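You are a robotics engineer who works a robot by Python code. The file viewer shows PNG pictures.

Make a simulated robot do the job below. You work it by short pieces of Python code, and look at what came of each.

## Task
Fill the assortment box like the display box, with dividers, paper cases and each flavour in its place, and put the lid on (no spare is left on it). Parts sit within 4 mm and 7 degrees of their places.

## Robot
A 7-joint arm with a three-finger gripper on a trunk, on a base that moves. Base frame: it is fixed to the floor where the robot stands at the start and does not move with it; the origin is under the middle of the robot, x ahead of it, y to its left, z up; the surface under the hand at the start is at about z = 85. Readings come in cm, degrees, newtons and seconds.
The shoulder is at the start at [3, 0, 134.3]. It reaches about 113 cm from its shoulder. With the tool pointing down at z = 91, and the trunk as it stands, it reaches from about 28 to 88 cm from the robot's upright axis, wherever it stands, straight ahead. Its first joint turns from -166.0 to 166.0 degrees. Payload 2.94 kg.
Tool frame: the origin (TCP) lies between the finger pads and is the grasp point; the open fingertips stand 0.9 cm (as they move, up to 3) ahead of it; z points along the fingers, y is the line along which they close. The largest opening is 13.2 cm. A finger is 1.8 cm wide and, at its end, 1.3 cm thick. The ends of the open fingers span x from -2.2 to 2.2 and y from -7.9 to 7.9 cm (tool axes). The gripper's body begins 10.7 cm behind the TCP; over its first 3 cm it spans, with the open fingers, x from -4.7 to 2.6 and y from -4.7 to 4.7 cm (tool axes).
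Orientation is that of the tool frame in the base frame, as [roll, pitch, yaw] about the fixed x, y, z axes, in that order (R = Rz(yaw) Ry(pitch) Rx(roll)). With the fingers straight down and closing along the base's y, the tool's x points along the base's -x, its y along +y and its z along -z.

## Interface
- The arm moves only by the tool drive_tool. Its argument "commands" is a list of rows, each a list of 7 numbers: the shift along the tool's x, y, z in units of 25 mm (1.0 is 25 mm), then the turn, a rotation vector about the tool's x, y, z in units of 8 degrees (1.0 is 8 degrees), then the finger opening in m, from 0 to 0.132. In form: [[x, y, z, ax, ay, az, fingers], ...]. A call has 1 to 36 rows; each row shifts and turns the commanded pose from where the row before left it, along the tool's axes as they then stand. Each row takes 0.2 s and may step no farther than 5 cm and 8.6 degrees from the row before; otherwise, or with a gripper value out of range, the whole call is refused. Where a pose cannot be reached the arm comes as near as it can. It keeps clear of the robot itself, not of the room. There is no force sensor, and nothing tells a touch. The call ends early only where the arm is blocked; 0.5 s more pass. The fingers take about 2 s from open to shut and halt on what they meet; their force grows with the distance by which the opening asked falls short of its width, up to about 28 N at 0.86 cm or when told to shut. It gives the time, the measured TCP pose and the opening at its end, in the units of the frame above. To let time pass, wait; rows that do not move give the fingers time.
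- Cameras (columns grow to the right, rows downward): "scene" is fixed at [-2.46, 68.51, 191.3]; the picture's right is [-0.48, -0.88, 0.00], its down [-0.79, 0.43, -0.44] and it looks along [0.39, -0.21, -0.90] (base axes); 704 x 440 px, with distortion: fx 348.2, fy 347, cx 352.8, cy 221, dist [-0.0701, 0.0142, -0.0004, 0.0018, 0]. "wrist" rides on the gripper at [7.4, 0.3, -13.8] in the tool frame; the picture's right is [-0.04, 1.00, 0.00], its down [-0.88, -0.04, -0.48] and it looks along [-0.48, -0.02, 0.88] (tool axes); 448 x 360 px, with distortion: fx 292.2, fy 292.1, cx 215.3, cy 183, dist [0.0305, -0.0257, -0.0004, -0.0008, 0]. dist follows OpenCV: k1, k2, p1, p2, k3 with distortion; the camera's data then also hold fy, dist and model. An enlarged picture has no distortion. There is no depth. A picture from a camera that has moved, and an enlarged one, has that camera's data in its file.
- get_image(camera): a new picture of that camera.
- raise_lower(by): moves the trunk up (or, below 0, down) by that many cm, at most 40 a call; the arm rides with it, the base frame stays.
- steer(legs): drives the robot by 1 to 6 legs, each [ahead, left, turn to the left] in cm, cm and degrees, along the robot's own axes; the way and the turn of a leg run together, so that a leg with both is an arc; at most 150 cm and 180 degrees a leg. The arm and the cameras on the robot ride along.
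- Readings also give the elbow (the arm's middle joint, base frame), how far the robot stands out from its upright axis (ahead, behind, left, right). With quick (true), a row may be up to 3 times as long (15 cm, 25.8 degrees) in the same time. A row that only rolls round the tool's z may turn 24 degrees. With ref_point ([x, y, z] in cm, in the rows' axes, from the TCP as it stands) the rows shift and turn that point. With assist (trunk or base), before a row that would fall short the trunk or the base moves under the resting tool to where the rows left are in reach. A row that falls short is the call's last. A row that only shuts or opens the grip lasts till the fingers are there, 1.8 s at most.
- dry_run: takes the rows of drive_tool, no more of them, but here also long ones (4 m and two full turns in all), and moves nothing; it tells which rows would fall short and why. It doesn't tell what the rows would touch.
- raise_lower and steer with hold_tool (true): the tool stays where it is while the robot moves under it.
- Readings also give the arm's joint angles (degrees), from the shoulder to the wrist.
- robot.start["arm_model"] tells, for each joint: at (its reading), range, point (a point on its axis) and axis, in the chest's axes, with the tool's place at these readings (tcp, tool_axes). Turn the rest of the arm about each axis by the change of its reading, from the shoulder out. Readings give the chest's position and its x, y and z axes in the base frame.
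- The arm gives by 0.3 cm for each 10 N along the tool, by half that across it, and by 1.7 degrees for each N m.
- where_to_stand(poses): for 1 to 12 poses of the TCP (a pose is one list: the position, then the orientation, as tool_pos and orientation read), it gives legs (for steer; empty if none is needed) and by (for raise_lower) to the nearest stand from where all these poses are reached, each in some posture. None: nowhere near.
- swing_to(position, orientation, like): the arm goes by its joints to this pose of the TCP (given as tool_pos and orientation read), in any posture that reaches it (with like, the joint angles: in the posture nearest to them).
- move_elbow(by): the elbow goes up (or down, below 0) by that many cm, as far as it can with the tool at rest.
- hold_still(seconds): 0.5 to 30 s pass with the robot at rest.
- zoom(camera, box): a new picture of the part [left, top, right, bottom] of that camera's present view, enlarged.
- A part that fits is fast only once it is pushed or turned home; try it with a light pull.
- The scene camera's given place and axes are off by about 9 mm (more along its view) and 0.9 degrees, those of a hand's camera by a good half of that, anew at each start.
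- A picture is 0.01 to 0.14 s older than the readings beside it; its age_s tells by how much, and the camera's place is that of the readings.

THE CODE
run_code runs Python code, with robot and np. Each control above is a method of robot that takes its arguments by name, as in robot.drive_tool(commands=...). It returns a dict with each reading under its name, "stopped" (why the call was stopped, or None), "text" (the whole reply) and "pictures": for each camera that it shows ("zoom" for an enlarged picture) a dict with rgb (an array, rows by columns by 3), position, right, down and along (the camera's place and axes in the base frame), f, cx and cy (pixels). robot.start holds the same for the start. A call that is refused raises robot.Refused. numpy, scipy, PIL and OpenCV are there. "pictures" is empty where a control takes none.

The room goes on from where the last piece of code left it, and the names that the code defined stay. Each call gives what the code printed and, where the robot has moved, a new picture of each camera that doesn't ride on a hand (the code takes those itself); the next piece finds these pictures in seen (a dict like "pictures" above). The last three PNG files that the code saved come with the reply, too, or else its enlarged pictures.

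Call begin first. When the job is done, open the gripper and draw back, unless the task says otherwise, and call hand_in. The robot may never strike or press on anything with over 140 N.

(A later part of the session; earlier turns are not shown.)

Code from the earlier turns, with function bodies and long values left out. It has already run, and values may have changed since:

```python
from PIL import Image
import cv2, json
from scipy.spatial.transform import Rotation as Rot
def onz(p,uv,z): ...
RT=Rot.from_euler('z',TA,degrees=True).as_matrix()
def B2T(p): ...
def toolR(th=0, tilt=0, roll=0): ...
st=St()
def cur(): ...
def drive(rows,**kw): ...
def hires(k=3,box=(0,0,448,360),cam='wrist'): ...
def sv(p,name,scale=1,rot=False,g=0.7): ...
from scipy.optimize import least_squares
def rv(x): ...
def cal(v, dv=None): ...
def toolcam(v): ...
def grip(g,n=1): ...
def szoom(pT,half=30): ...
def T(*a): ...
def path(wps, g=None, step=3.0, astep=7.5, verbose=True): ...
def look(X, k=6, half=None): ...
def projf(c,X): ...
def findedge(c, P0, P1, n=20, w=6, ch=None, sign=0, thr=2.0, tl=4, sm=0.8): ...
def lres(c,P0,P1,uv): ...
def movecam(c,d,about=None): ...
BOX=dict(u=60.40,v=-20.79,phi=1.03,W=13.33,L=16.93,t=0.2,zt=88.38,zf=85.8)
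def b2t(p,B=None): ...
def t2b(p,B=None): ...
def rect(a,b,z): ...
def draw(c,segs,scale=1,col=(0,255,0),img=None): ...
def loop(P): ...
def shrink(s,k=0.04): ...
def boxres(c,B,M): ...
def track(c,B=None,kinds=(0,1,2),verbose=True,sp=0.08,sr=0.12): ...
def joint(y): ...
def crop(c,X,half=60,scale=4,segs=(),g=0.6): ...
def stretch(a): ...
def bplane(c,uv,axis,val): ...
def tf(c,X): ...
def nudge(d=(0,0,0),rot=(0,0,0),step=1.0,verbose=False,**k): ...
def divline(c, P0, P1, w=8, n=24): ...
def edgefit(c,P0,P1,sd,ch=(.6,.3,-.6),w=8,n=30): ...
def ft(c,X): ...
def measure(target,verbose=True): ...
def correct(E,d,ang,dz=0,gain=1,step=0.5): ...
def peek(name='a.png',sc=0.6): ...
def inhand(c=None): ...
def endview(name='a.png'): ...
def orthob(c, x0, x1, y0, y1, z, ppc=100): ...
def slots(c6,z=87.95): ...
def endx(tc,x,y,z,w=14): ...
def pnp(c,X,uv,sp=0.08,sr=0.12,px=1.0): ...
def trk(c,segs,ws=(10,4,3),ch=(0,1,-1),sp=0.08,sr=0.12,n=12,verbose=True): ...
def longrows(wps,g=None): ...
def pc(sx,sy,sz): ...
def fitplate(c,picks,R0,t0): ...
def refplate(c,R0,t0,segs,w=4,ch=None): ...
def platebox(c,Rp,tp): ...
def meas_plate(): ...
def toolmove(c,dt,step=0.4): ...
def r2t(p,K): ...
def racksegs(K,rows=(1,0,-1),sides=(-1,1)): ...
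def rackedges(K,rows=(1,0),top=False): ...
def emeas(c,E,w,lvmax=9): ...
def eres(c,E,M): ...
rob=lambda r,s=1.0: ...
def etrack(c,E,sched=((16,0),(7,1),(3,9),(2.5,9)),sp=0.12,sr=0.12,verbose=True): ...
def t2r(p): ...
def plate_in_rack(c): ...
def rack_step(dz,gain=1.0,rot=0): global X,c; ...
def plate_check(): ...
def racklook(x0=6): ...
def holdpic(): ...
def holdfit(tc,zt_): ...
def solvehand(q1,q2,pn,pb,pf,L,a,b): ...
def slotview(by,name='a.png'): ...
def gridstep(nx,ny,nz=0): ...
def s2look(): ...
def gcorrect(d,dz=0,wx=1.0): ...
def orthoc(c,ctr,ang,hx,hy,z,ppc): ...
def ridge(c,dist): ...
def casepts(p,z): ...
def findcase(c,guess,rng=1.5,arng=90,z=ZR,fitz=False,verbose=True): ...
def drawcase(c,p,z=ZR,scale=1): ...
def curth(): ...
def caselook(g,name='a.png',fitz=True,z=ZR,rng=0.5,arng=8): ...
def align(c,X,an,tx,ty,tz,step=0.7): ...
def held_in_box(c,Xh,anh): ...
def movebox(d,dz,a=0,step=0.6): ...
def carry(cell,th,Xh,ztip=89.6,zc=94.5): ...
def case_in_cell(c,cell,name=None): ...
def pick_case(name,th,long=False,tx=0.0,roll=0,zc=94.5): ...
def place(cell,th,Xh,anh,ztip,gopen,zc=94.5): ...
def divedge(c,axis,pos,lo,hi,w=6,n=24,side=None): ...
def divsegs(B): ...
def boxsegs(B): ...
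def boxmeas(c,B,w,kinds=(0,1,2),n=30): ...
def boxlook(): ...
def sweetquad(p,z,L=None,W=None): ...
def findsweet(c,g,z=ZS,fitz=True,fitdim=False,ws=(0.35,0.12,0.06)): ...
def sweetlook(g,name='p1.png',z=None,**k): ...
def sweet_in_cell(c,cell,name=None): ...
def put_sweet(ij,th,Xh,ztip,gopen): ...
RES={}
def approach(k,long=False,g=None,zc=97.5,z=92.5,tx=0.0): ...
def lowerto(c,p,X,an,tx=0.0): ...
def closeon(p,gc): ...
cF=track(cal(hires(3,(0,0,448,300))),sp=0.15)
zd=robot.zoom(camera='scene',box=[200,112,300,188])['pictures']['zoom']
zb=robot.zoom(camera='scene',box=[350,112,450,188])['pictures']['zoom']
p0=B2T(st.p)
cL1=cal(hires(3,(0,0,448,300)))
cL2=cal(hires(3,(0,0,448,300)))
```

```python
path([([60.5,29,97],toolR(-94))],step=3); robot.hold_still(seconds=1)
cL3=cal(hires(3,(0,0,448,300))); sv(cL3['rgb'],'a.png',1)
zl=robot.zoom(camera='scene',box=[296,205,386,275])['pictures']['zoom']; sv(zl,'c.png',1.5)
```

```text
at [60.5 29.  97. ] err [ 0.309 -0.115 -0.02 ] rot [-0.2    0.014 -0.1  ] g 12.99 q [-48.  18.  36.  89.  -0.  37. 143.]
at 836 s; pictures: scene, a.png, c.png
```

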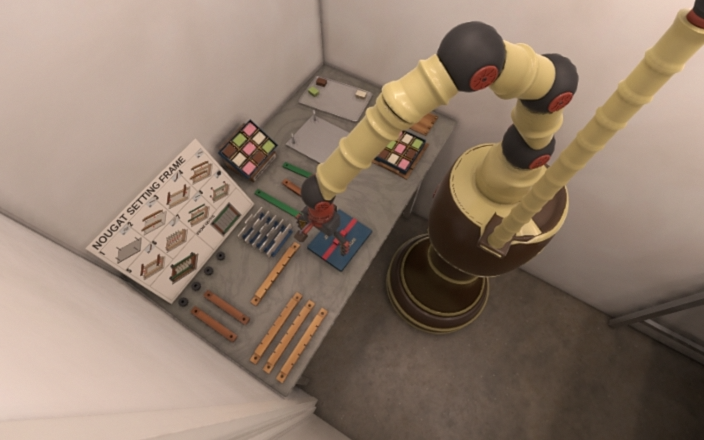

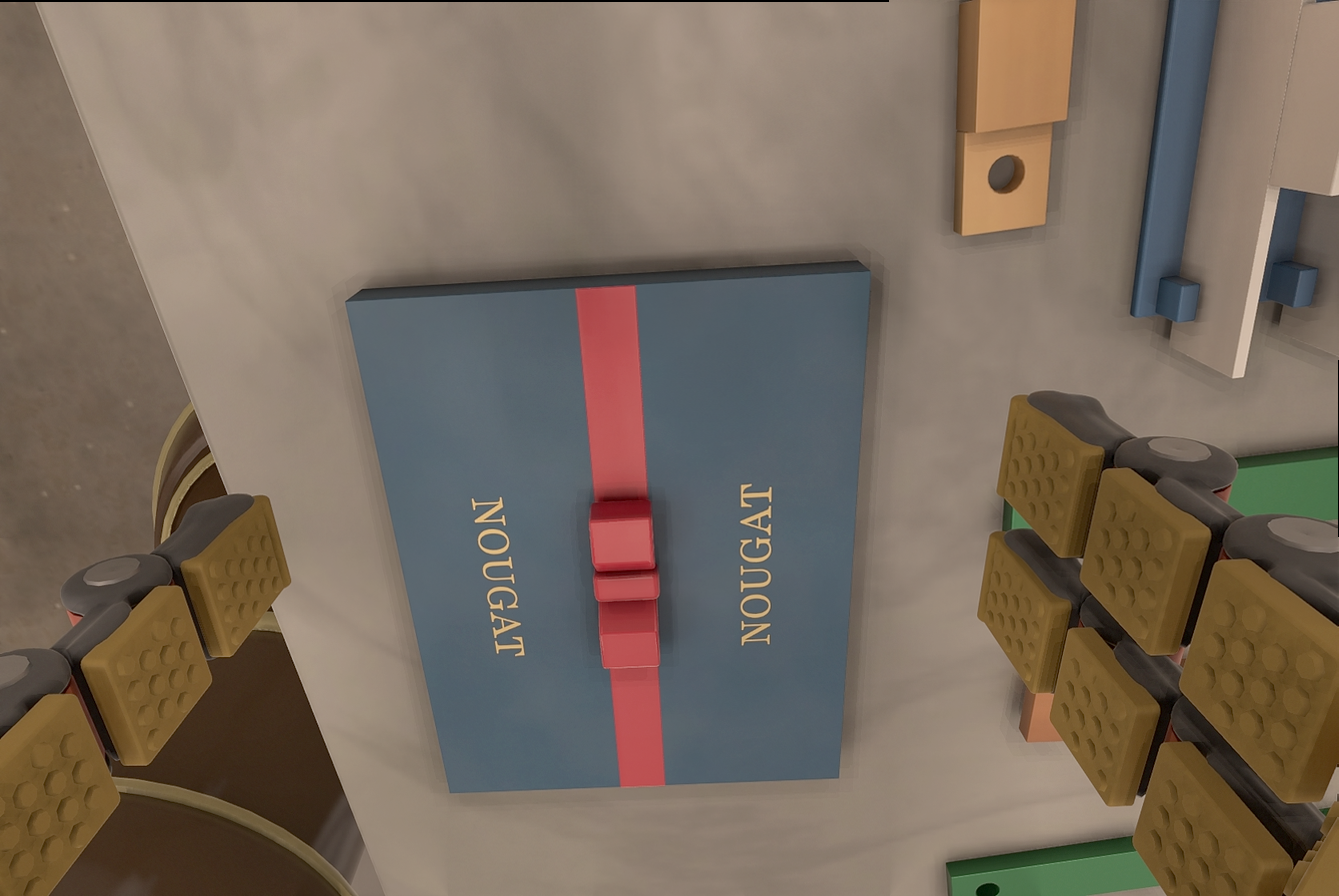

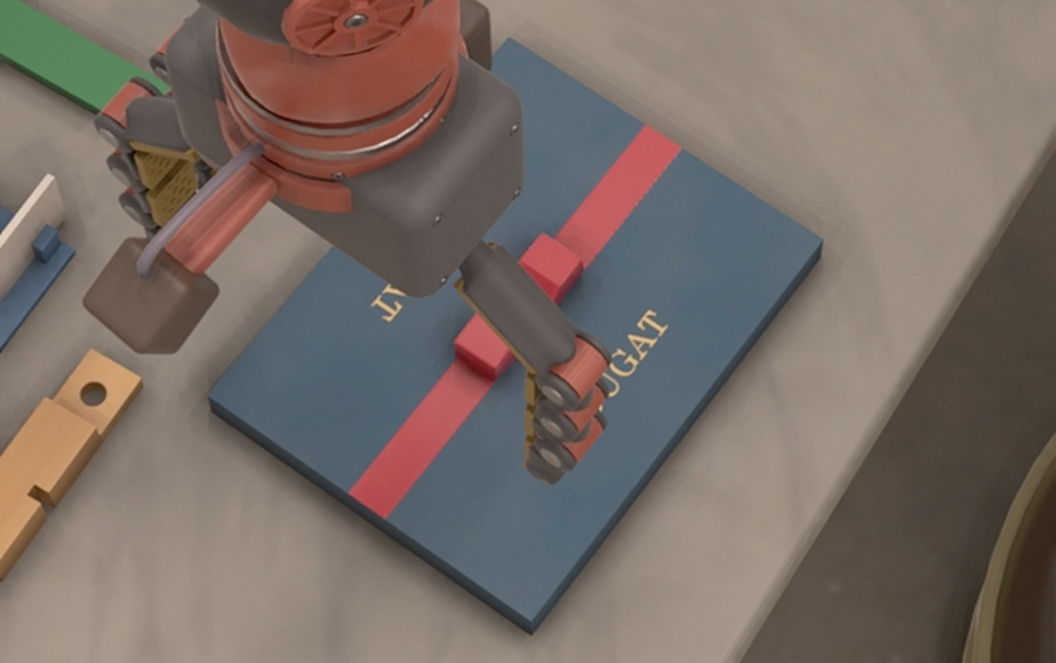

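```python
path([([55,23,97],toolR(-4)),([47,24,92],toolR(-4))],step=3); robot.hold_still(seconds=1)
cL4=cal(hires(3,(0,30,448,330))); sv(cL4['rgb'],'a.png',1)
cL4b=cal(look([[60,19,86.6],[60,27,86.6],[58,23,86.6],[61,23,89]],6)); sv(cL4b['rgb'],'b.png',1.5)
```

```text
at [47. 24. 92.] err [ 0.241 -0.156 -0.05 ] rot [-0.107 -0.093 -0.2  ] g 12.99 q [-58.   8.  45. 104.  -0.  22.  62.]
at 841 s; pictures: scene, a.png, b.png
```

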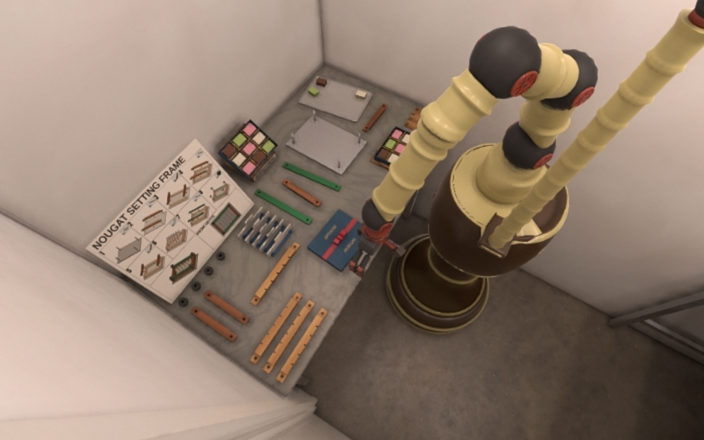

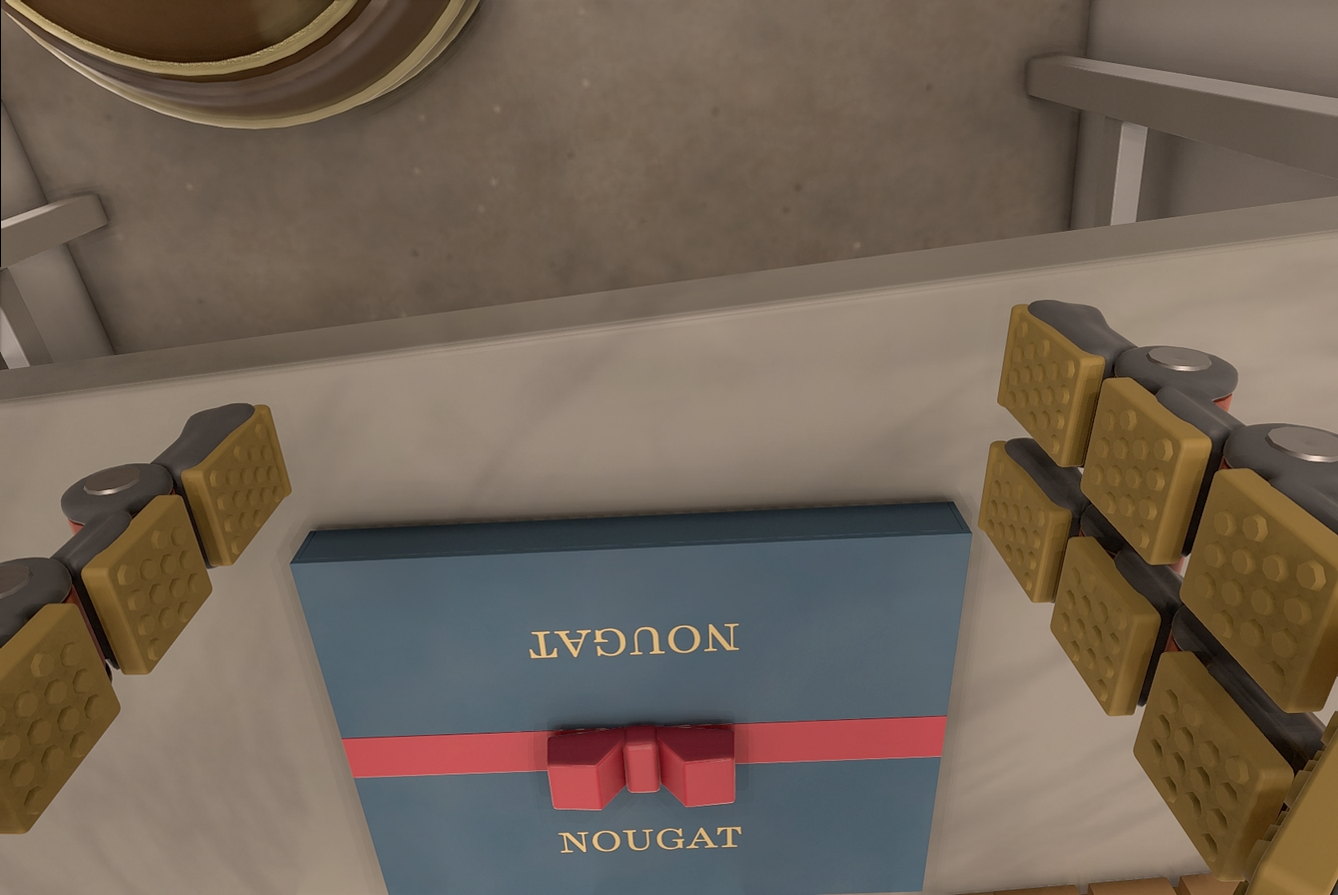

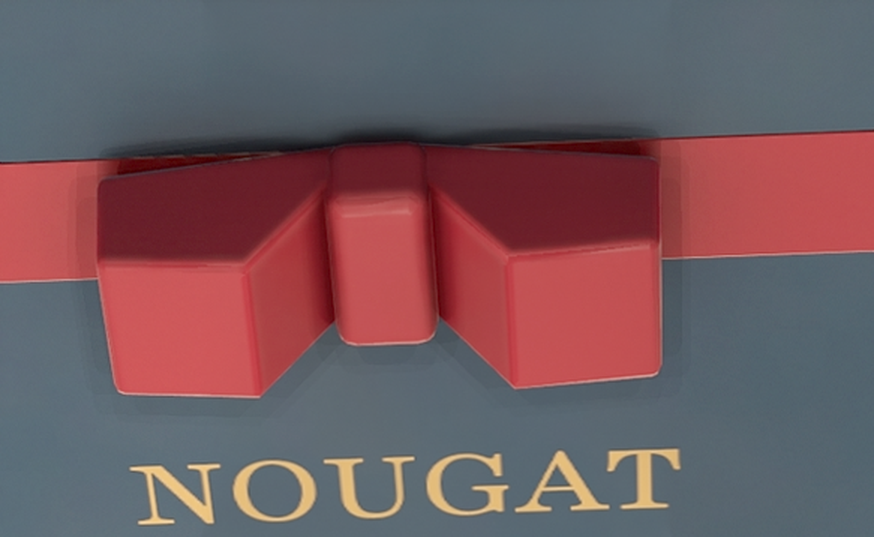

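```python
print('NR',T((cL1,(277,93)),(cL3,(450,793)),(cL2,(432,557)),(cL4,(290,564))))
print('NL',T((cL1,(951,47)),(cL3,(346,300)),(cL4,(971,533))))
print('FR',T((cL1,(382,557)),(cL3,(839,778)),(cL2,(834,539))))
print('FL',T((cL1,(907,532)),(cL3,(869,271))))
print('NLb',T((cL3,(362,290)),(cL4,(951,502))))
print('bow far R top',T((cL1,(538,385)),(cL4,(554,808)),(cL2,(648,387)),(cL3,(660,666))))
print('bow far L top',T((cL1,(719,376)),(cL4,(736,803))))
print('bow near R top',T((cL1,(532,326)),(cL4,(548,766)),(cL2,(587,389)),(cL3,(601,668))))
print('knot far R top',T((cL1,(613,377)),(cL4,(628,792))))
sv(cL4b['rgb'],'a.png',0.3)
```

```text
NR (array([52.207, 14.111, 86.832]), array([0.1 , 0.06, 0.03, 0.04]))
NL (array([53.244, 31.712, 86.751]), array([0.09, 0.08, 0.03]))
FR (array([66.21 , 13.238, 86.804]), array([0.05, 0.05, 0.03]))
FL (array([67.242, 30.877, 86.733]), array([0.08, 0.08]))
NLb (array([53.205, 31.7  , 85.283]), array([0.04, 0.04]))
bow far R top (array([60.454, 19.829, 88.174]), array([0.1 , 0.07, 0.02, 0.05]))
bow far L top (array([60.86 , 25.042, 88.12 ]), array([0.06, 0.06]))
bow near R top (array([58.654, 19.998, 88.29 ]), array([0.16, 0.04, 0.04, 0.1 ]))
knot far R top (array([60.709, 21.944, 87.569]), array([0.05, 0.05]))
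at 841 s; pictures: a.png
```

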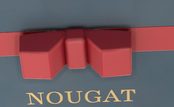

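```python
def lidquad(p,dz=0):
    u,v,phi,W,L,z=p[:6]
    return np.array([[-W/2,-L/2,0],[-W/2,L/2,0],[W/2,L/2,0],[W/2,-L/2,0]])@rv([0,0,phi]).T+[u,v,z+dz]
LP=np.array([59.73,22.48,-3.45,14.03,17.65,86.78])
cams=[cL1,cL2,cL3,cL4]; D=np.zeros((4,6))
for w in (7,3,2):
    MM=[]
    for c,d in zip(cams,D):
        q=movecam(c,d); Q=lidquad(LP); m=[]
        for j,s in enumerate(loop(Q)):
            s=shrink(s,0.03); mid=(s[0]+s[1])/2; out=(mid-Q.mean(0)); out/=np.linalg.norm(out)
            sg=np.sign(lres(q,*s,projf(q,[mid+0.2*out]))[0]); side=(q['position']-mid)@out>0.3
            e=findedge(q,*s,30,w,ch=(1,1,1) if side else (1,0,0),sign=-sg if side else sg,thr=3,tl=4); m.append(e[:,1:])
        MM.append(m)
    def res(x):
        Q=loop(lidquad(x[:6])); r=[]
        for k,c in enumerate(cams):
            q=movecam(c,x[6+6*k:12+6*k]); r+= [lres(q,*Q[j],MM[k][j]) for j in range(4) if len(MM[k][j])]
        return np.concatenate(r)
    f=lambda x:np.r_[rob(res(x),max(0.5,w/4)),(x[6:].reshape(4,6)/[.07,.07,.07,.12,.12,.12]).ravel()]
    x=least_squares(f,np.r_[LP,D.ravel()],x_scale=0.05).x; LP=x[:6]; D=x[6:].reshape(4,6)
    print(w,LP,np.median(np.abs(res(x))),[[len(a) for a in m] for m in MM])
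print(D)
q1,q2,q3,q4=[movecam(c,d) for c,d in zip(cams,D)]
def inlid(P): return rv([0,0,-LP[2]])@(P-[LP[0],LP[1],LP[5]])
print('bottom',inlid(T((q3,(362,290)),(q4,(951,502)))[0]))
print('bow far R',inlid(T((q1,(538,385)),(q4,(554,808)),(q2,(648,387)),(q3,(660,666)))[0]))
print('bow far L',inlid(T((q1,(719,376)),(q4,(736,803)))[0]))
print('bow near R',inlid(T((q4,(548,766)),(q2,(587,389)),(q3,(601,668)))[0]))
Image.fromarray(draw(q3,loop(lidquad(LP))+loop(lidquad(LP,-1.45))[1:2])).save('a.png')
```

```text
7 [59.709 22.485 -3.357 14.072 17.642 86.836] 0.09885834418862316 [[30, 26, 30, 26], [29, 0, 27, 26], [30, 30, 30, 26], [30, 26, 0, 25]]
3 [59.705 22.485 -3.356 14.067 17.634 86.849] 0.08181919561873414 [[30, 26, 30, 26], [29, 0, 27, 26], [30, 30, 30, 26], [30, 26, 0, 24]]
2 [59.703 22.485 -3.355 14.065 17.629 86.856] 0.06430117377469446 [[30, 26, 30, 26], [29, 0, 27, 26], [30, 30, 30, 26], [30, 26, 0, 24]]
[[-0.044  0.071 -0.019  0.04  -0.037 -0.009]
 [ 0.028  0.033 -0.005 -0.074  0.045  0.014]
 [ 0.036 -0.069  0.018  0.004  0.031 -0.004]
 [-0.02  -0.035  0.005 -0.001 -0.142 -0.014]]
bottom [-7.007  8.769 -1.564]
bow far R [ 0.904 -2.598  1.352]
bow far L [0.928 2.634 1.364]
bow near R [-0.928 -2.53   1.459]
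at 841 s; pictures: a.png
```

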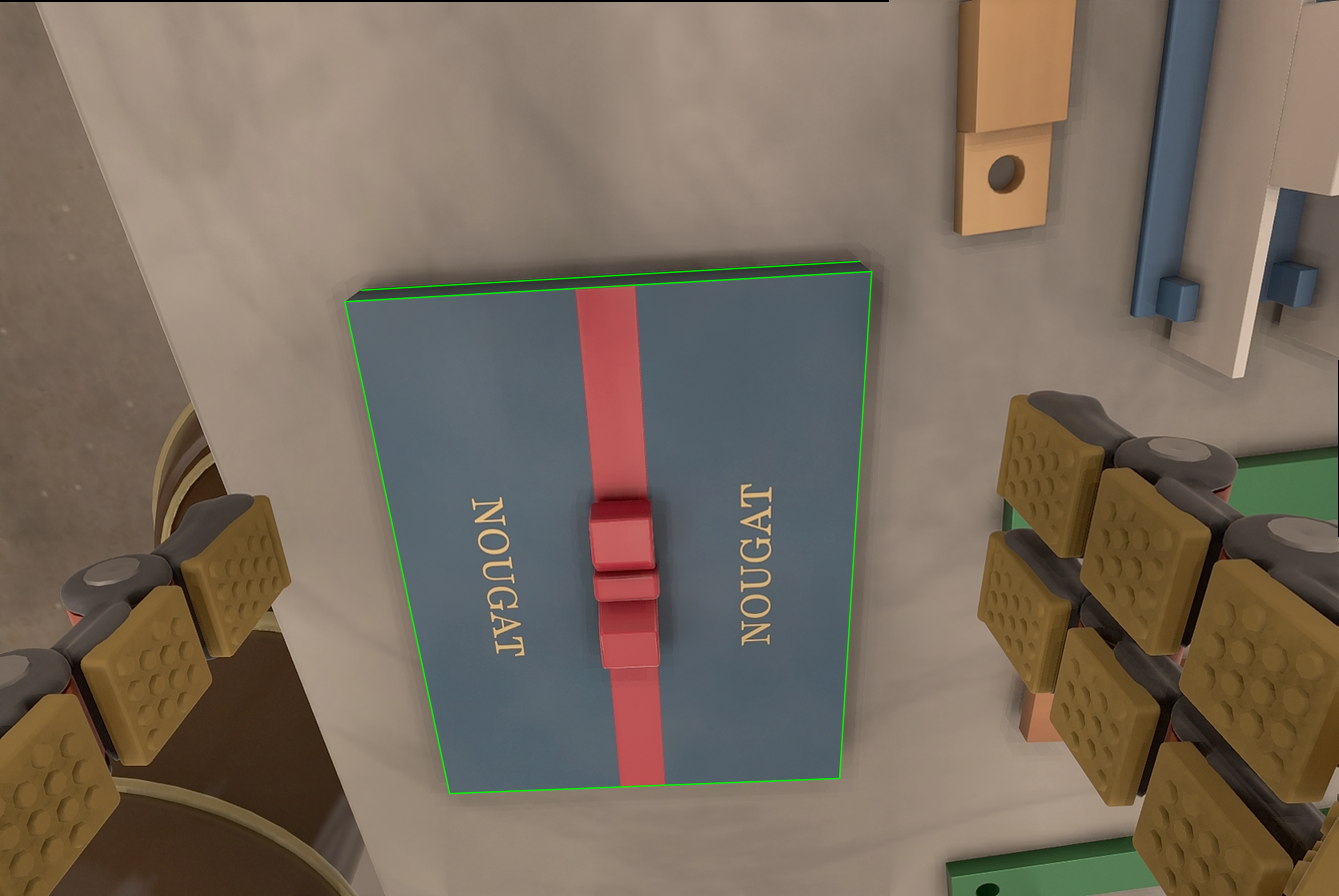

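```python
path([([50,22,98],None),([BOX['u'],BOX['v'],98],toolR(BOX['phi']-90)),([BOX['u'],BOX['v'],93.3],None)],g=1.8,step=3); robot.hold_still(seconds=1)
hR=hires(3,(0,0,448,360)); cR=track(cal(hR),sp=0.15); sv(cR['rgb'],'a.png',1)
print(cR['pt'],t2b(cR['pt']), B2T(cur()[0]))
ZB=[360,118,440,182]
zB0=robot.zoom(camera='scene',box=ZB)['pictures']['zoom']; sv(zB0,'b.png',1.5)
```

```text
at [ 60.453 -20.793  93.3  ] err [ 0.2   -0.172 -0.07 ] rot [-0.098 -0.102 -0.158] g 1.78 q [ 12.   1.  46. 113.   0.  19.  77.]
track d [ 0.018 -0.056 -0.036 -0.026  0.215 -0.071] n 219 med|r| 0.12 sides [0, 1, 2, 3, 4, 7]
[ 60.698 -20.973  93.243] [ 0.242 -0.185 93.243] [ 60.653 -20.965  93.23 ]
at 848 s; pictures: scene, a.png, b.png
```

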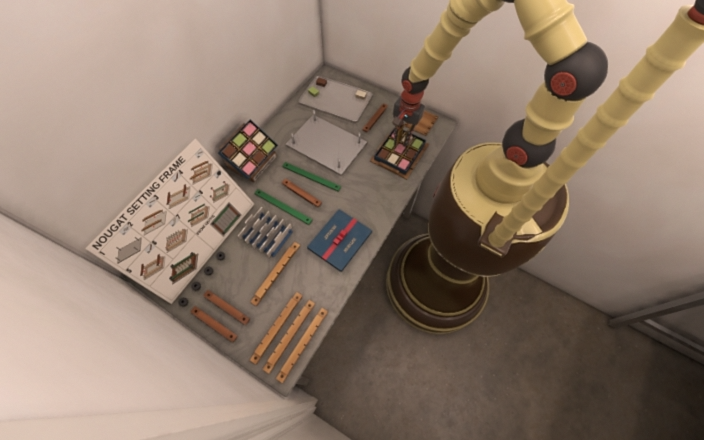

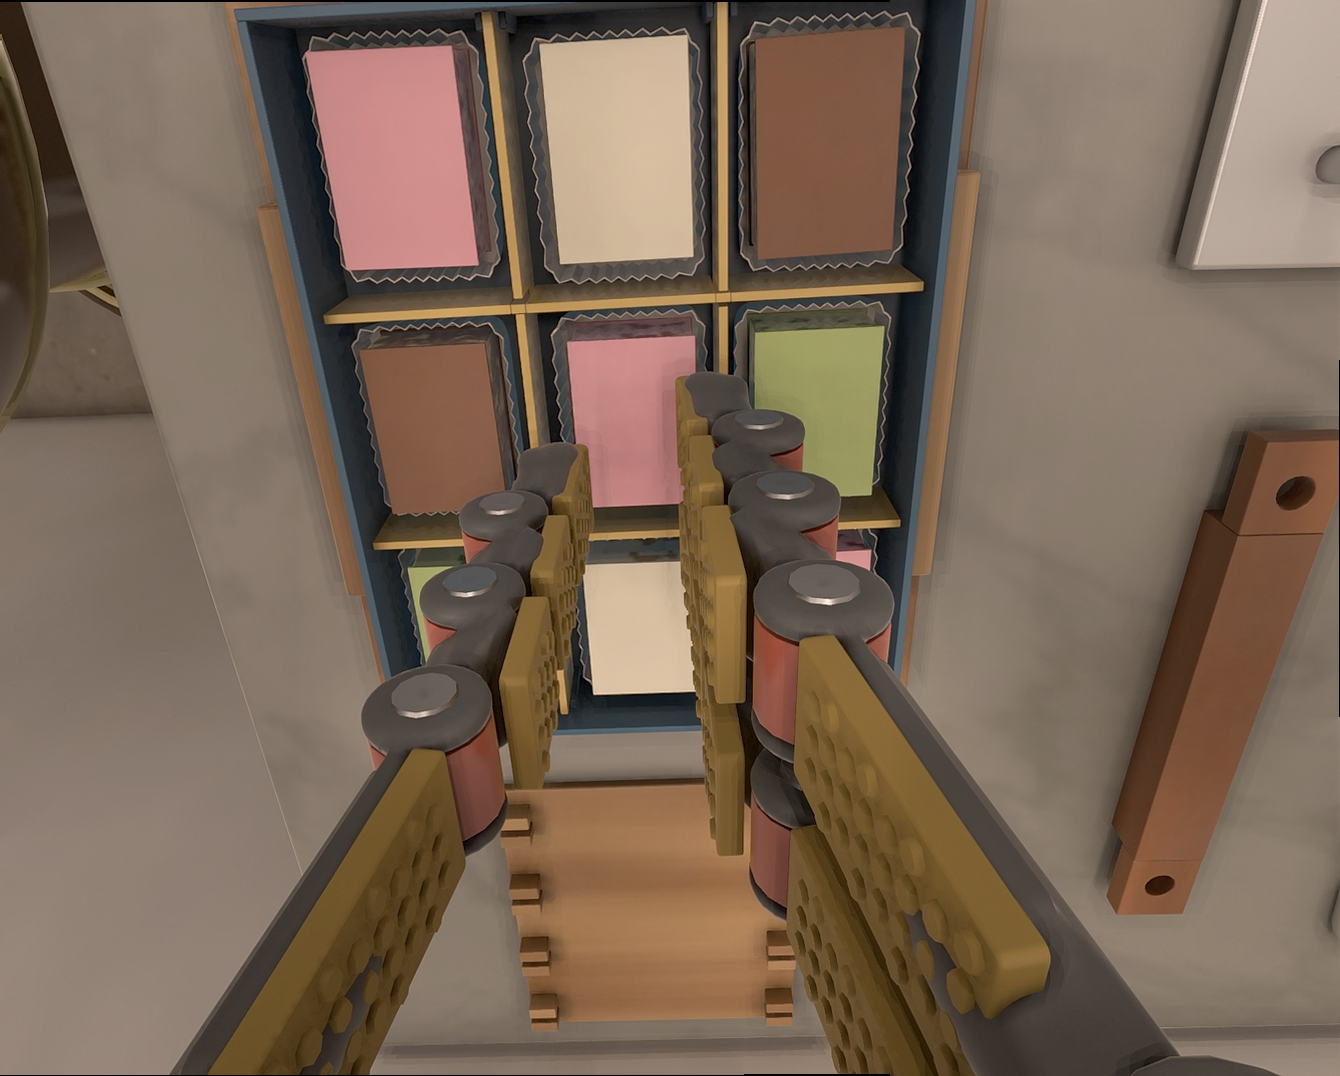

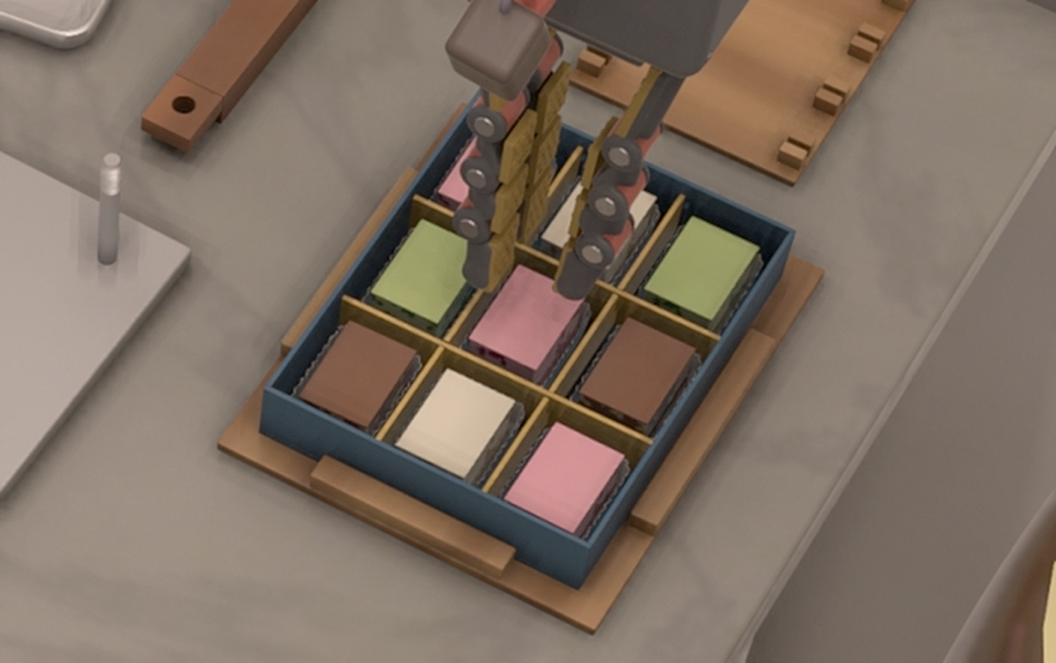

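```python
path([([BOX['u']+1.5,BOX['v']+1.5,96.5],None)],step=2); robot.hold_still(seconds=1)
cR2=track(cal(hires(3,(0,0,448,360))),sp=0.15)
def gray(c): 
    if '_g' not in c: c['_g']=cv2.GaussianBlur(np.asarray(c['rgb']).astype(np.float32).mean(2),(0,0),0.8)
    return c['_g']
def match(cA,P,cB,Pg=None,hw=16,sr=14):
    # patch round 3D point P (level plane), rectified from cA, searched in cB; gives pixel in cB and score
    ppc=cB['f']/np.linalg.norm(cB['position']-P); s=1/ppc
    def patch(c,n):
        a=np.arange(-n,n+1)*s; G=np.stack(np.meshgrid(a,a,indexing='xy'),-1).reshape(-1,2); X=np.c_[G+P[:2],np.full(len(G),P[2])]
        uv=projf(c,X).reshape(2*n+1,2*n+1,2).astype(np.float32); H,W=c['rgb'].shape[:2]
        return cv2.remap(gray(c),uv[...,0],uv[...,1],cv2.INTER_CUBIC,borderMode=cv2.BORDER_REPLICATE)
    A=patch(cA,hw); Bp=patch(cB,hw+sr); m=cv2.matchTemplate(Bp,A,cv2.TM_CCOEFF_NORMED); j,i=np.unravel_index(m.argmax(),m.shape)
    if min(i,j)==0 or max(i,j)==2*sr: return None,0
    dx=0.5*(m[j,i-1]-m[j,i+1])/(m[j,i-1]-2*m[j,i]+m[j,i+1]); dy=0.5*(m[j-1,i]-m[j+1,i])/(m[j-1,i]-2*m[j,i]+m[j+1,i])
    return projf(cB,[P+[(i+dx-sr)*s,(j+dy-sr)*s,0]])[0],m.max()
pts=[(1192,266),(1250,434),(1295,493),(1236,533),(1204,512),(1160,885),(1116,912),(1184,912),(1134,860),(1198,861),(533,955),(543,1010),(778,1005),(778,945),(524,890)]
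LM=[]
for uv in pts:
    P=onz(cR,np.array([uv],float),86.3)[0]
    for it in range(3):
        uvB,sc=match(cR,P,cR2)
        if uvB is None: break
        P,e=T((cR,uv),(cR2,uvB)); P=onz(cR,np.array([uv],float),P[2])[0]
    print(uv,P,round(float(sc),2),e)
    if uvB is not None and sc>0.8: LM.append(P)
sv(cR2['rgb'],'a.png',0.7)
```

```text
at [ 61.953 -19.293  96.5  ] err [ 0.081 -0.16   0.13 ] rot [-0.097 -0.202 -0.158] g 1.78 q [ 10.  -1.  43. 113.   0.  24.  79.]
track d [ 0.061  0.003 -0.053 -0.078  0.281 -0.066] n 238 med|r| 0.17 sides [0, 1, 2, 3, 4, 6]
(1192, 266) [ 73.424 -17.894  86.143] 0.98 [0. 0.]
(1250, 434) [ 76.069 -22.103  85.966] 0.94 [0.05 0.05]
(1295, 493) [ 77.027 -23.362  86.837] 0.99 [0.01 0.01]
(1236, 533) [ 75.916 -24.481  86.795] 0.98 [0.01 0.01]
(1204, 512) [ 75.755 -24.457  85.6  ] 0.97 [0.01 0.01]
(1160, 885) [ 77.159 -37.384  86.787] 1.0 [0. 0.]
(1116, 912) [ 76.382 -39.24   86.3  ] 0.0 [0. 0.]
(1184, 912) [ 78.267 -38.685  86.784] 1.0 [0. 0.]
(1134, 860) [ 76.13  -36.34   86.684] 0.96 [0.01 0.01]
(1198, 861) [ 78.107 -36.327  86.772] 0.99 [0.01 0.01]
(533, 955) [ 56.306 -41.258  86.174] 0.99 [0. 0.]
(543, 1010) [ 56.415 -44.336  86.183] 0.99 [0. 0.]
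(778, 1005) [ 65.167 -44.303  86.104] 0.97 [0.01 0.01]
(778, 945) [ 65.047 -41.173  85.949] 0.89 [0.02 0.02]
(524, 890) [ 56.262 -38.061  86.071] 0.91 [0.01 0.01]
at 851 s; pictures: scene, a.png
```

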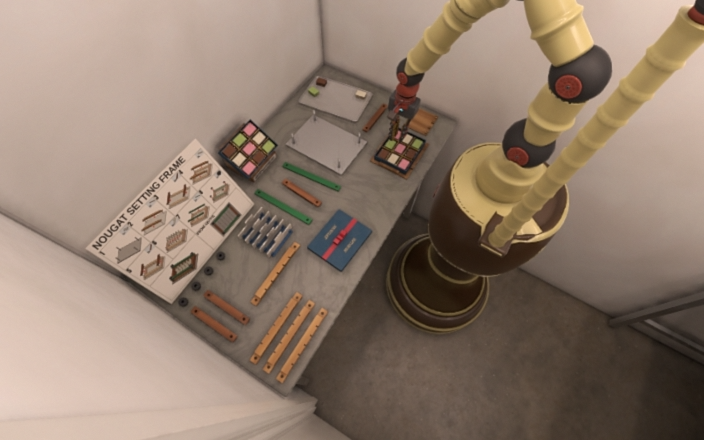

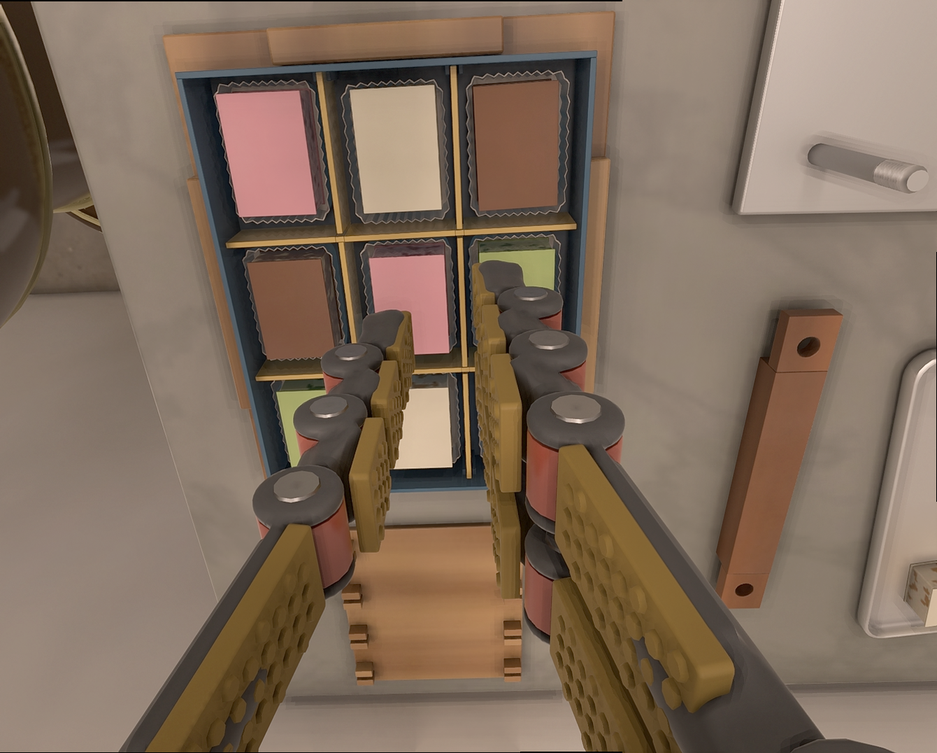

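```python
E=onz(cR,np.array([[38,20],[147,400]],float),85.2)
e=findedge(cR,E[0],E[1],16,8,ch=(1,1,1),thr=3); EP=onz(cR,e[:,1:],85.2); k=np.polyfit(EP[:,1],EP[:,0],1); print(len(e),k,np.abs(np.polyval(k,EP[:,1])-EP[:,0]).round(2))
EDGE=[np.array([np.polyval(k,v_),v_,85.2]) for v_ in (E[0][1],E[1][1])]
def lmtrack(c,verbose=True):
    d=np.zeros(6); gray(c); c['_f']=np.asarray(c['rgb']).astype(np.float32)
    for it,w in enumerate((10,4,3)):
        q=movecam(c,d); M=[]
        for P in LM:
            uv,sc=match(cR,P,q,sr=16 if it==0 else 6)
            if uv is not None and sc>0.8: M.append((P,uv))
        e=findedge(q,*EDGE,12,w,ch=(1,1,1),thr=3)[:,1:]
        Ps=np.array([m[0] for m in M]); U=np.array([m[1] for m in M])
        def res(d):
            q=movecam(c,d); return np.r_[(projf(q,Ps)-U).ravel(),0.6*lres(q,*EDGE,e) if len(e) else []]
        d=least_squares(lambda d:np.r_[rob(res(d),2 if it==0 else 0.6)*(1 if it==0 else 1.5),d[:3]/0.12,d[3:]/0.2],d,x_scale=0.05).x
    q=movecam(c,d); q['d']=d
    if verbose: print('  lm d',d,'n',len(M),len(e),'res %.2f'%np.median(np.abs(res(d))))
    return q
for dd in ([0.15,-0.1,0.05,0.1,-0.1,0.2],[-0.1,0.15,-0.1,0,0.1,-0.2]):
    q=lmtrack(movecam(cR2,np.array(dd))); print('left over',ft(q,[0,0,4.3])-ft(cR2,[0,0,4.3]),np.degrees(Rot.from_matrix(q['Rt']@cR2['Rt'].T).as_rotvec()))
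path([([BOX['u']+1.5,BOX['v']+1.5,98],None),([LP[0],LP[1],98],toolR(LP[2]-90)),([LP[0],LP[1],92.5],None)],g=3.2,step=3); robot.hold_still(seconds=1)
hG=hires(3,(0,0,448,300)); cG=cal(hG); Image.fromarray(draw(cG,loop(lidquad(LP)))).save('a.png')
```

```text
14 [-0.006 47.819] [0.05 0.05 0.05 0.04 0.03 0.03 0.02 0.01 0.   0.01 0.01 0.02 0.02 0.03]
  lm d [-0.135  0.111 -0.066 -0.17   0.103 -0.261] n 14 12 res 0.18
left over [ 0.015  0.006 -0.016] [-0.07   0.003 -0.061]
  lm d [ 0.118 -0.134  0.081 -0.084 -0.089  0.131] n 14 12 res 0.17
left over [ 0.017  0.009 -0.019] [-0.084  0.011 -0.069]
at [59.703 22.485 92.5  ] err [ 0.401 -0.062 -0.06 ] rot [-0.405 -0.076 -0.245] g 3.16 q [-44.  16.  40.  95.  -1.  28. 139.]
at 856 s; pictures: scene, a.png
```

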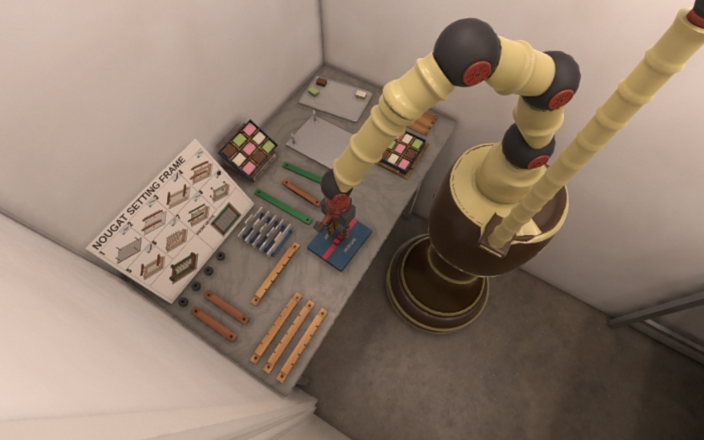

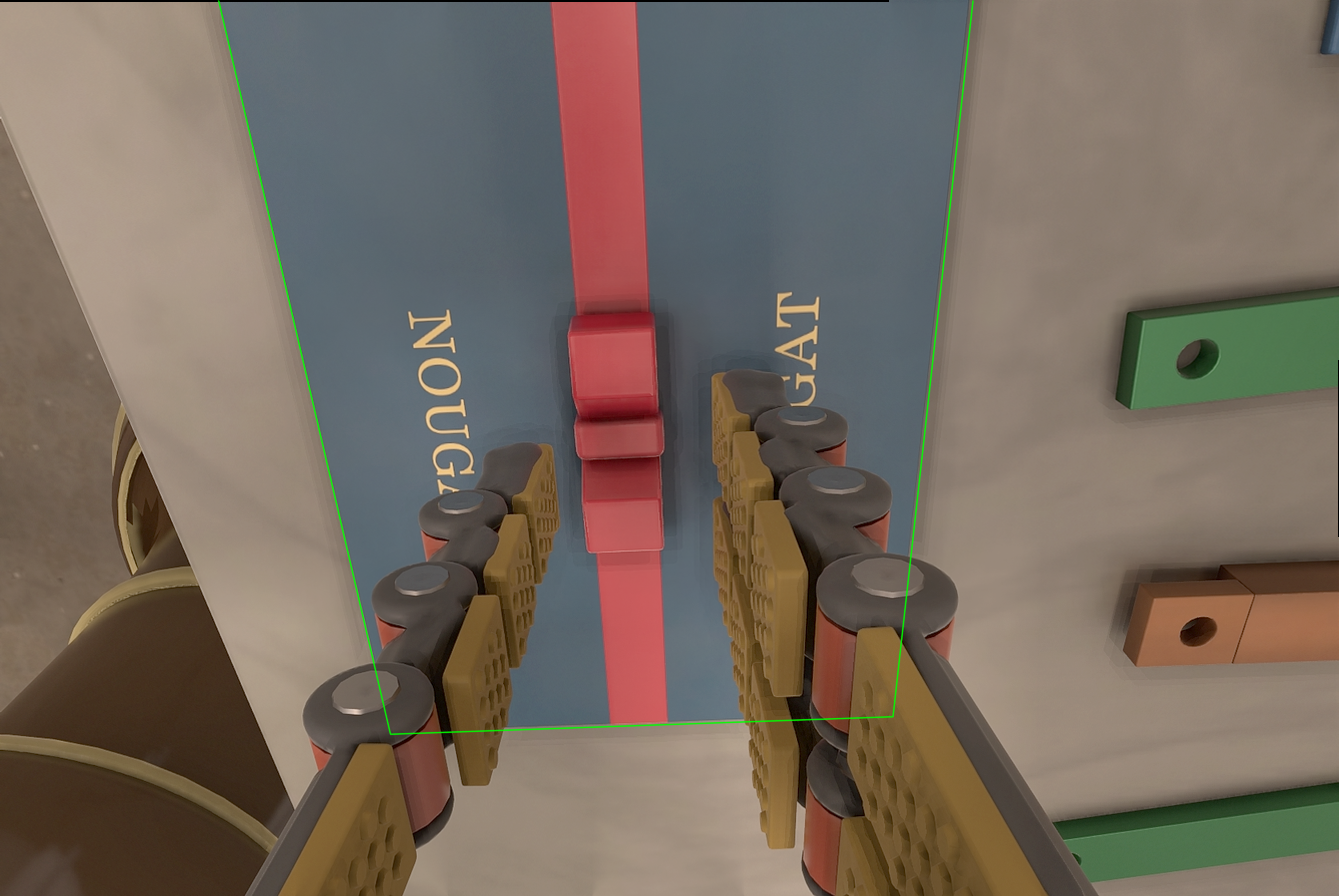

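```python
RL=rv([0,0,LP[2]]); OL=np.array([LP[0],LP[1],LP[5]])
def l2t(P): return np.asarray(P,float)@RL.T+OL
for x in (-0.8,0.8):
    e=findedge(q3,l2t([x,3.5,0]),l2t([x,8.3,0]),10,8,ch=(1,-1,0),thr=3); print(np.mean([inlid(P) for P in onz(q3,e[:,1:],LP[5]+0.02)],0))
TX=[onz(q2,np.array([uv],float),LP[5])[0] for uv in ((467,208),(472,245),(747,192),(747,225),(747,260))]
print([inlid(P).round(2) for P in TX])
W2,L2=LP[3]/2,LP[4]/2
def lidtrack(c,wide=False,verbose=True,rb=0.8):
    d=np.zeros(6); gray(c); c['_f']=np.asarray(c['rgb']).astype(np.float32)
    S=[(l2t([-W2,-3.5,0]),l2t([-W2,8.3,0]),(1,0,0),25),(l2t([W2,0.5,0]),l2t([W2,8.3,0]),(1,0,0),20),(l2t([-1.8,-L2,0]),l2t([-0.95,-L2,0]),(1,0,0),3),(l2t([0.95,-L2,0]),l2t([1.6,-L2,0]),(1,0,0),3),(l2t([-0.6,-L2,0.02]),l2t([0.6,-L2,0.02]),(0,1,0),4)]
    for it,w in enumerate((16 if wide else 10,4,2.5)):
        q=movecam(c,d,about=OL); M=[]
        for P in TX:
            uv,sc=match(q2,P,q,hw=14,sr=20 if it==0 else 5)
            if uv is not None and sc>0.85: M.append((P,uv))
        Es=[]
        for a,b,ch,n in S:
            mid=(a+b)/2; out=mid-OL; out/=np.linalg.norm(out); sg=np.sign(lres(q,a,b,projf(q,[mid+0.2*out]))[0])
            Es.append(findedge(q,a,b,n,w,ch=ch,sign=sg,thr=3,tl=3)[:,1:])
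        Ps=np.array([m[0] for m in M]); U=np.array([m[1] for m in M])
        def res(d):
            q=movecam(c,d,about=OL); return np.concatenate([(projf(q,Ps)-U).ravel() if len(M) else []]+[lres(q,s[0],s[1],e) for s,e in zip(S,Es) if len(e)])
        d=least_squares(lambda d:np.r_[rob(res(d),3 if it==0 else 0.6),d[:3]/0.5,d[3:]/(1.5 if wide else 0.3)],d,x_scale=0.05).x
    q=movecam(c,d,about=OL); q['d']=d
    X=tf(q,OL); Rl=q['Rt'].T@RL   # lid axes in the tool frame
    Rn=(RT.T@toolR(LP[2]-90)).T@RL; rot=np.degrees(Rot.from_matrix(Rl@Rn.T).as_rotvec())
    if verbose: print('  lid in tool',X,'rot',rot,'n',len(M),[len(e) for e in Es],'res %.2f'%np.median(np.abs(res(d))))
    return q,X,Rl,rot
q,X,Rl,rot=lidtrack(cG); print(q['d'])
Image.fromarray(draw(q,loop(lidquad(LP)))).resize((670,448)).save('a.png')
```

```text
[-0.814  5.906  0.02 ]
[0.797 5.906 0.02 ]
[array([-4.04,  2.59,  0.  ]), array([-4.04,  1.56,  0.  ]), array([4.02, 2.57, 0.  ]), array([4.02, 1.67, 0.  ]), array([4.02, 0.69, 0.  ])]
  lid in tool [ 0.085 -0.409  5.661] rot [ 0.168  0.553 -0.301] n 4 [25, 19, 3, 3, 4] res 0.06
[ 0.024 -0.001  0.1   -0.135 -0.027 -0.05 ]
at 856 s; pictures: a.png
```

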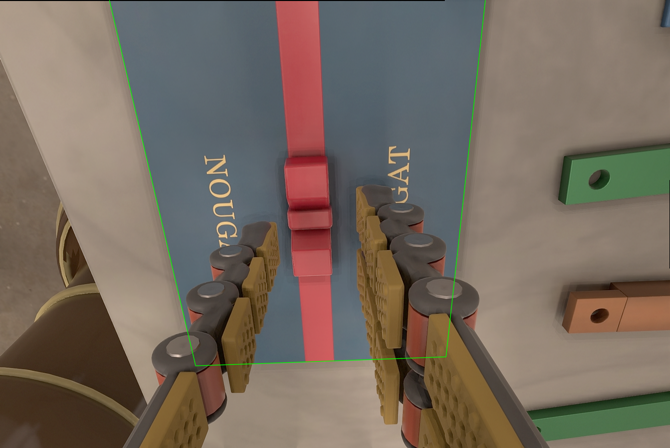

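```python
def lidlook(wide=False):
    c=cal(hires(3,(0,0,448,300))); return lidtrack(c,wide)
nudge(q['Rt']@(X-[0,-0.05,4.0]),step=0.7); drive([[0,0,0,0,0,0,st.g]])
q,X,Rl,rot=lidlook()
nudge(q['Rt']@(X-[0,-0.05,2.9]),step=0.4); drive([[0,0,0,0,0,0,st.g]])
q,X,Rl,rot=lidlook(); print(B2T(cur()[0]))
sv(q['rgb'],'a.png',0.8); sv(szoom([LP[0],LP[1],88],14),'b.png',1.2)
```

```text
lid in tool [0.058 0.05  4.048] rot [ 0.171  0.552 -0.299] n 4 [25, 19, 3, 3, 4] res 0.05
  lid in tool [ 0.03  -0.113  2.886] rot [ 0.139  0.552 -0.307] n 4 [25, 19, 3, 3, 4] res 0.05
[59.667 22.466 89.68 ]
at 860 s; pictures: scene, a.png, b.png
```

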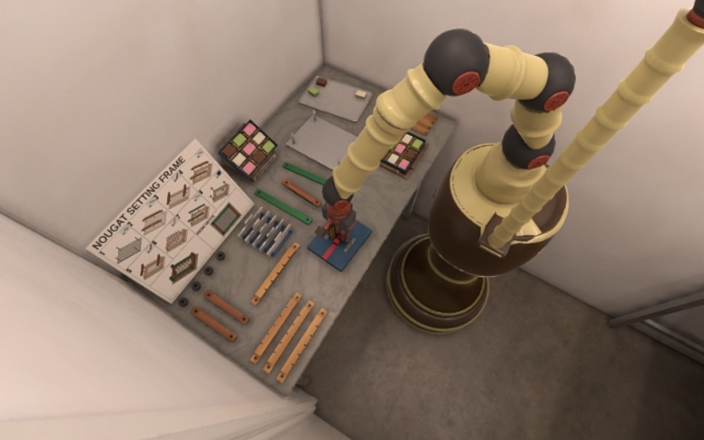

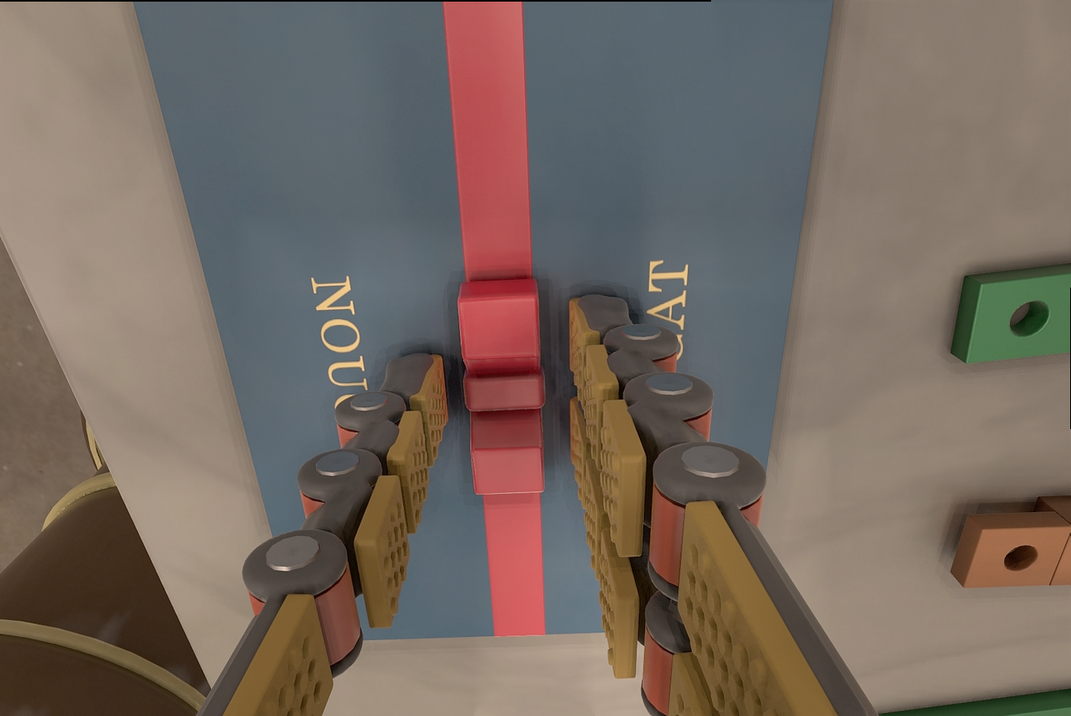

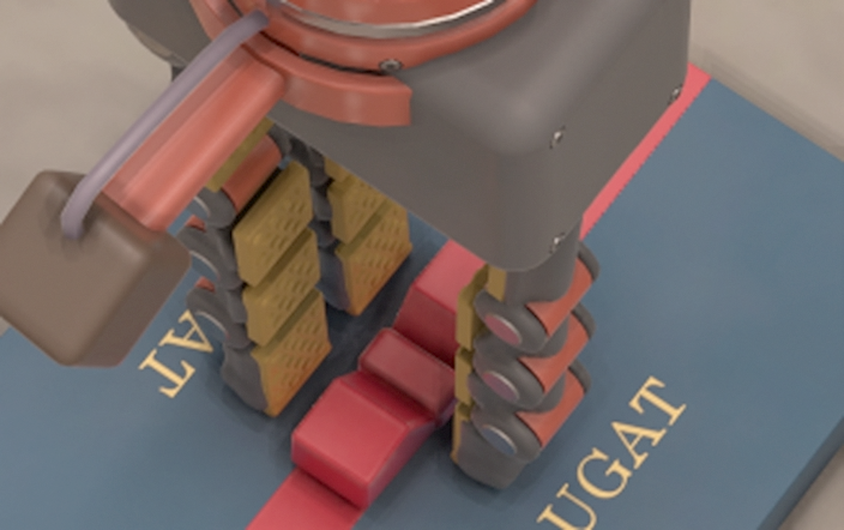

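```python
gridstep(0,0,-1)
print(grip(2.2,2)); print(grip(1.4,3)); q,X,Rl,rot=lidlook(True)
nudge([0,0,0.7],step=0.2); drive([[0,0,0,0,0,0,st.g]]); print(st.last['grip_width'])
q,X,Rl,rot=lidlook(True)
sv(q['rgb'],'a.png',0.8); sv(szoom([LP[0],LP[1],87],32),'b.png',1.4)
```

```text
2.16
2.0
  lid in tool [ 0.015 -0.057  2.848] rot [ 0.188 -0.004 -0.258] n 5 [25, 19, 3, 3, 4] res 0.05
2.0
  lid in tool [ 0.014 -0.059  2.85 ] rot [ 0.174 -0.011 -0.259] n 5 [25, 19, 3, 3, 4] res 0.04
at 865 s; pictures: scene, a.png, b.png
```

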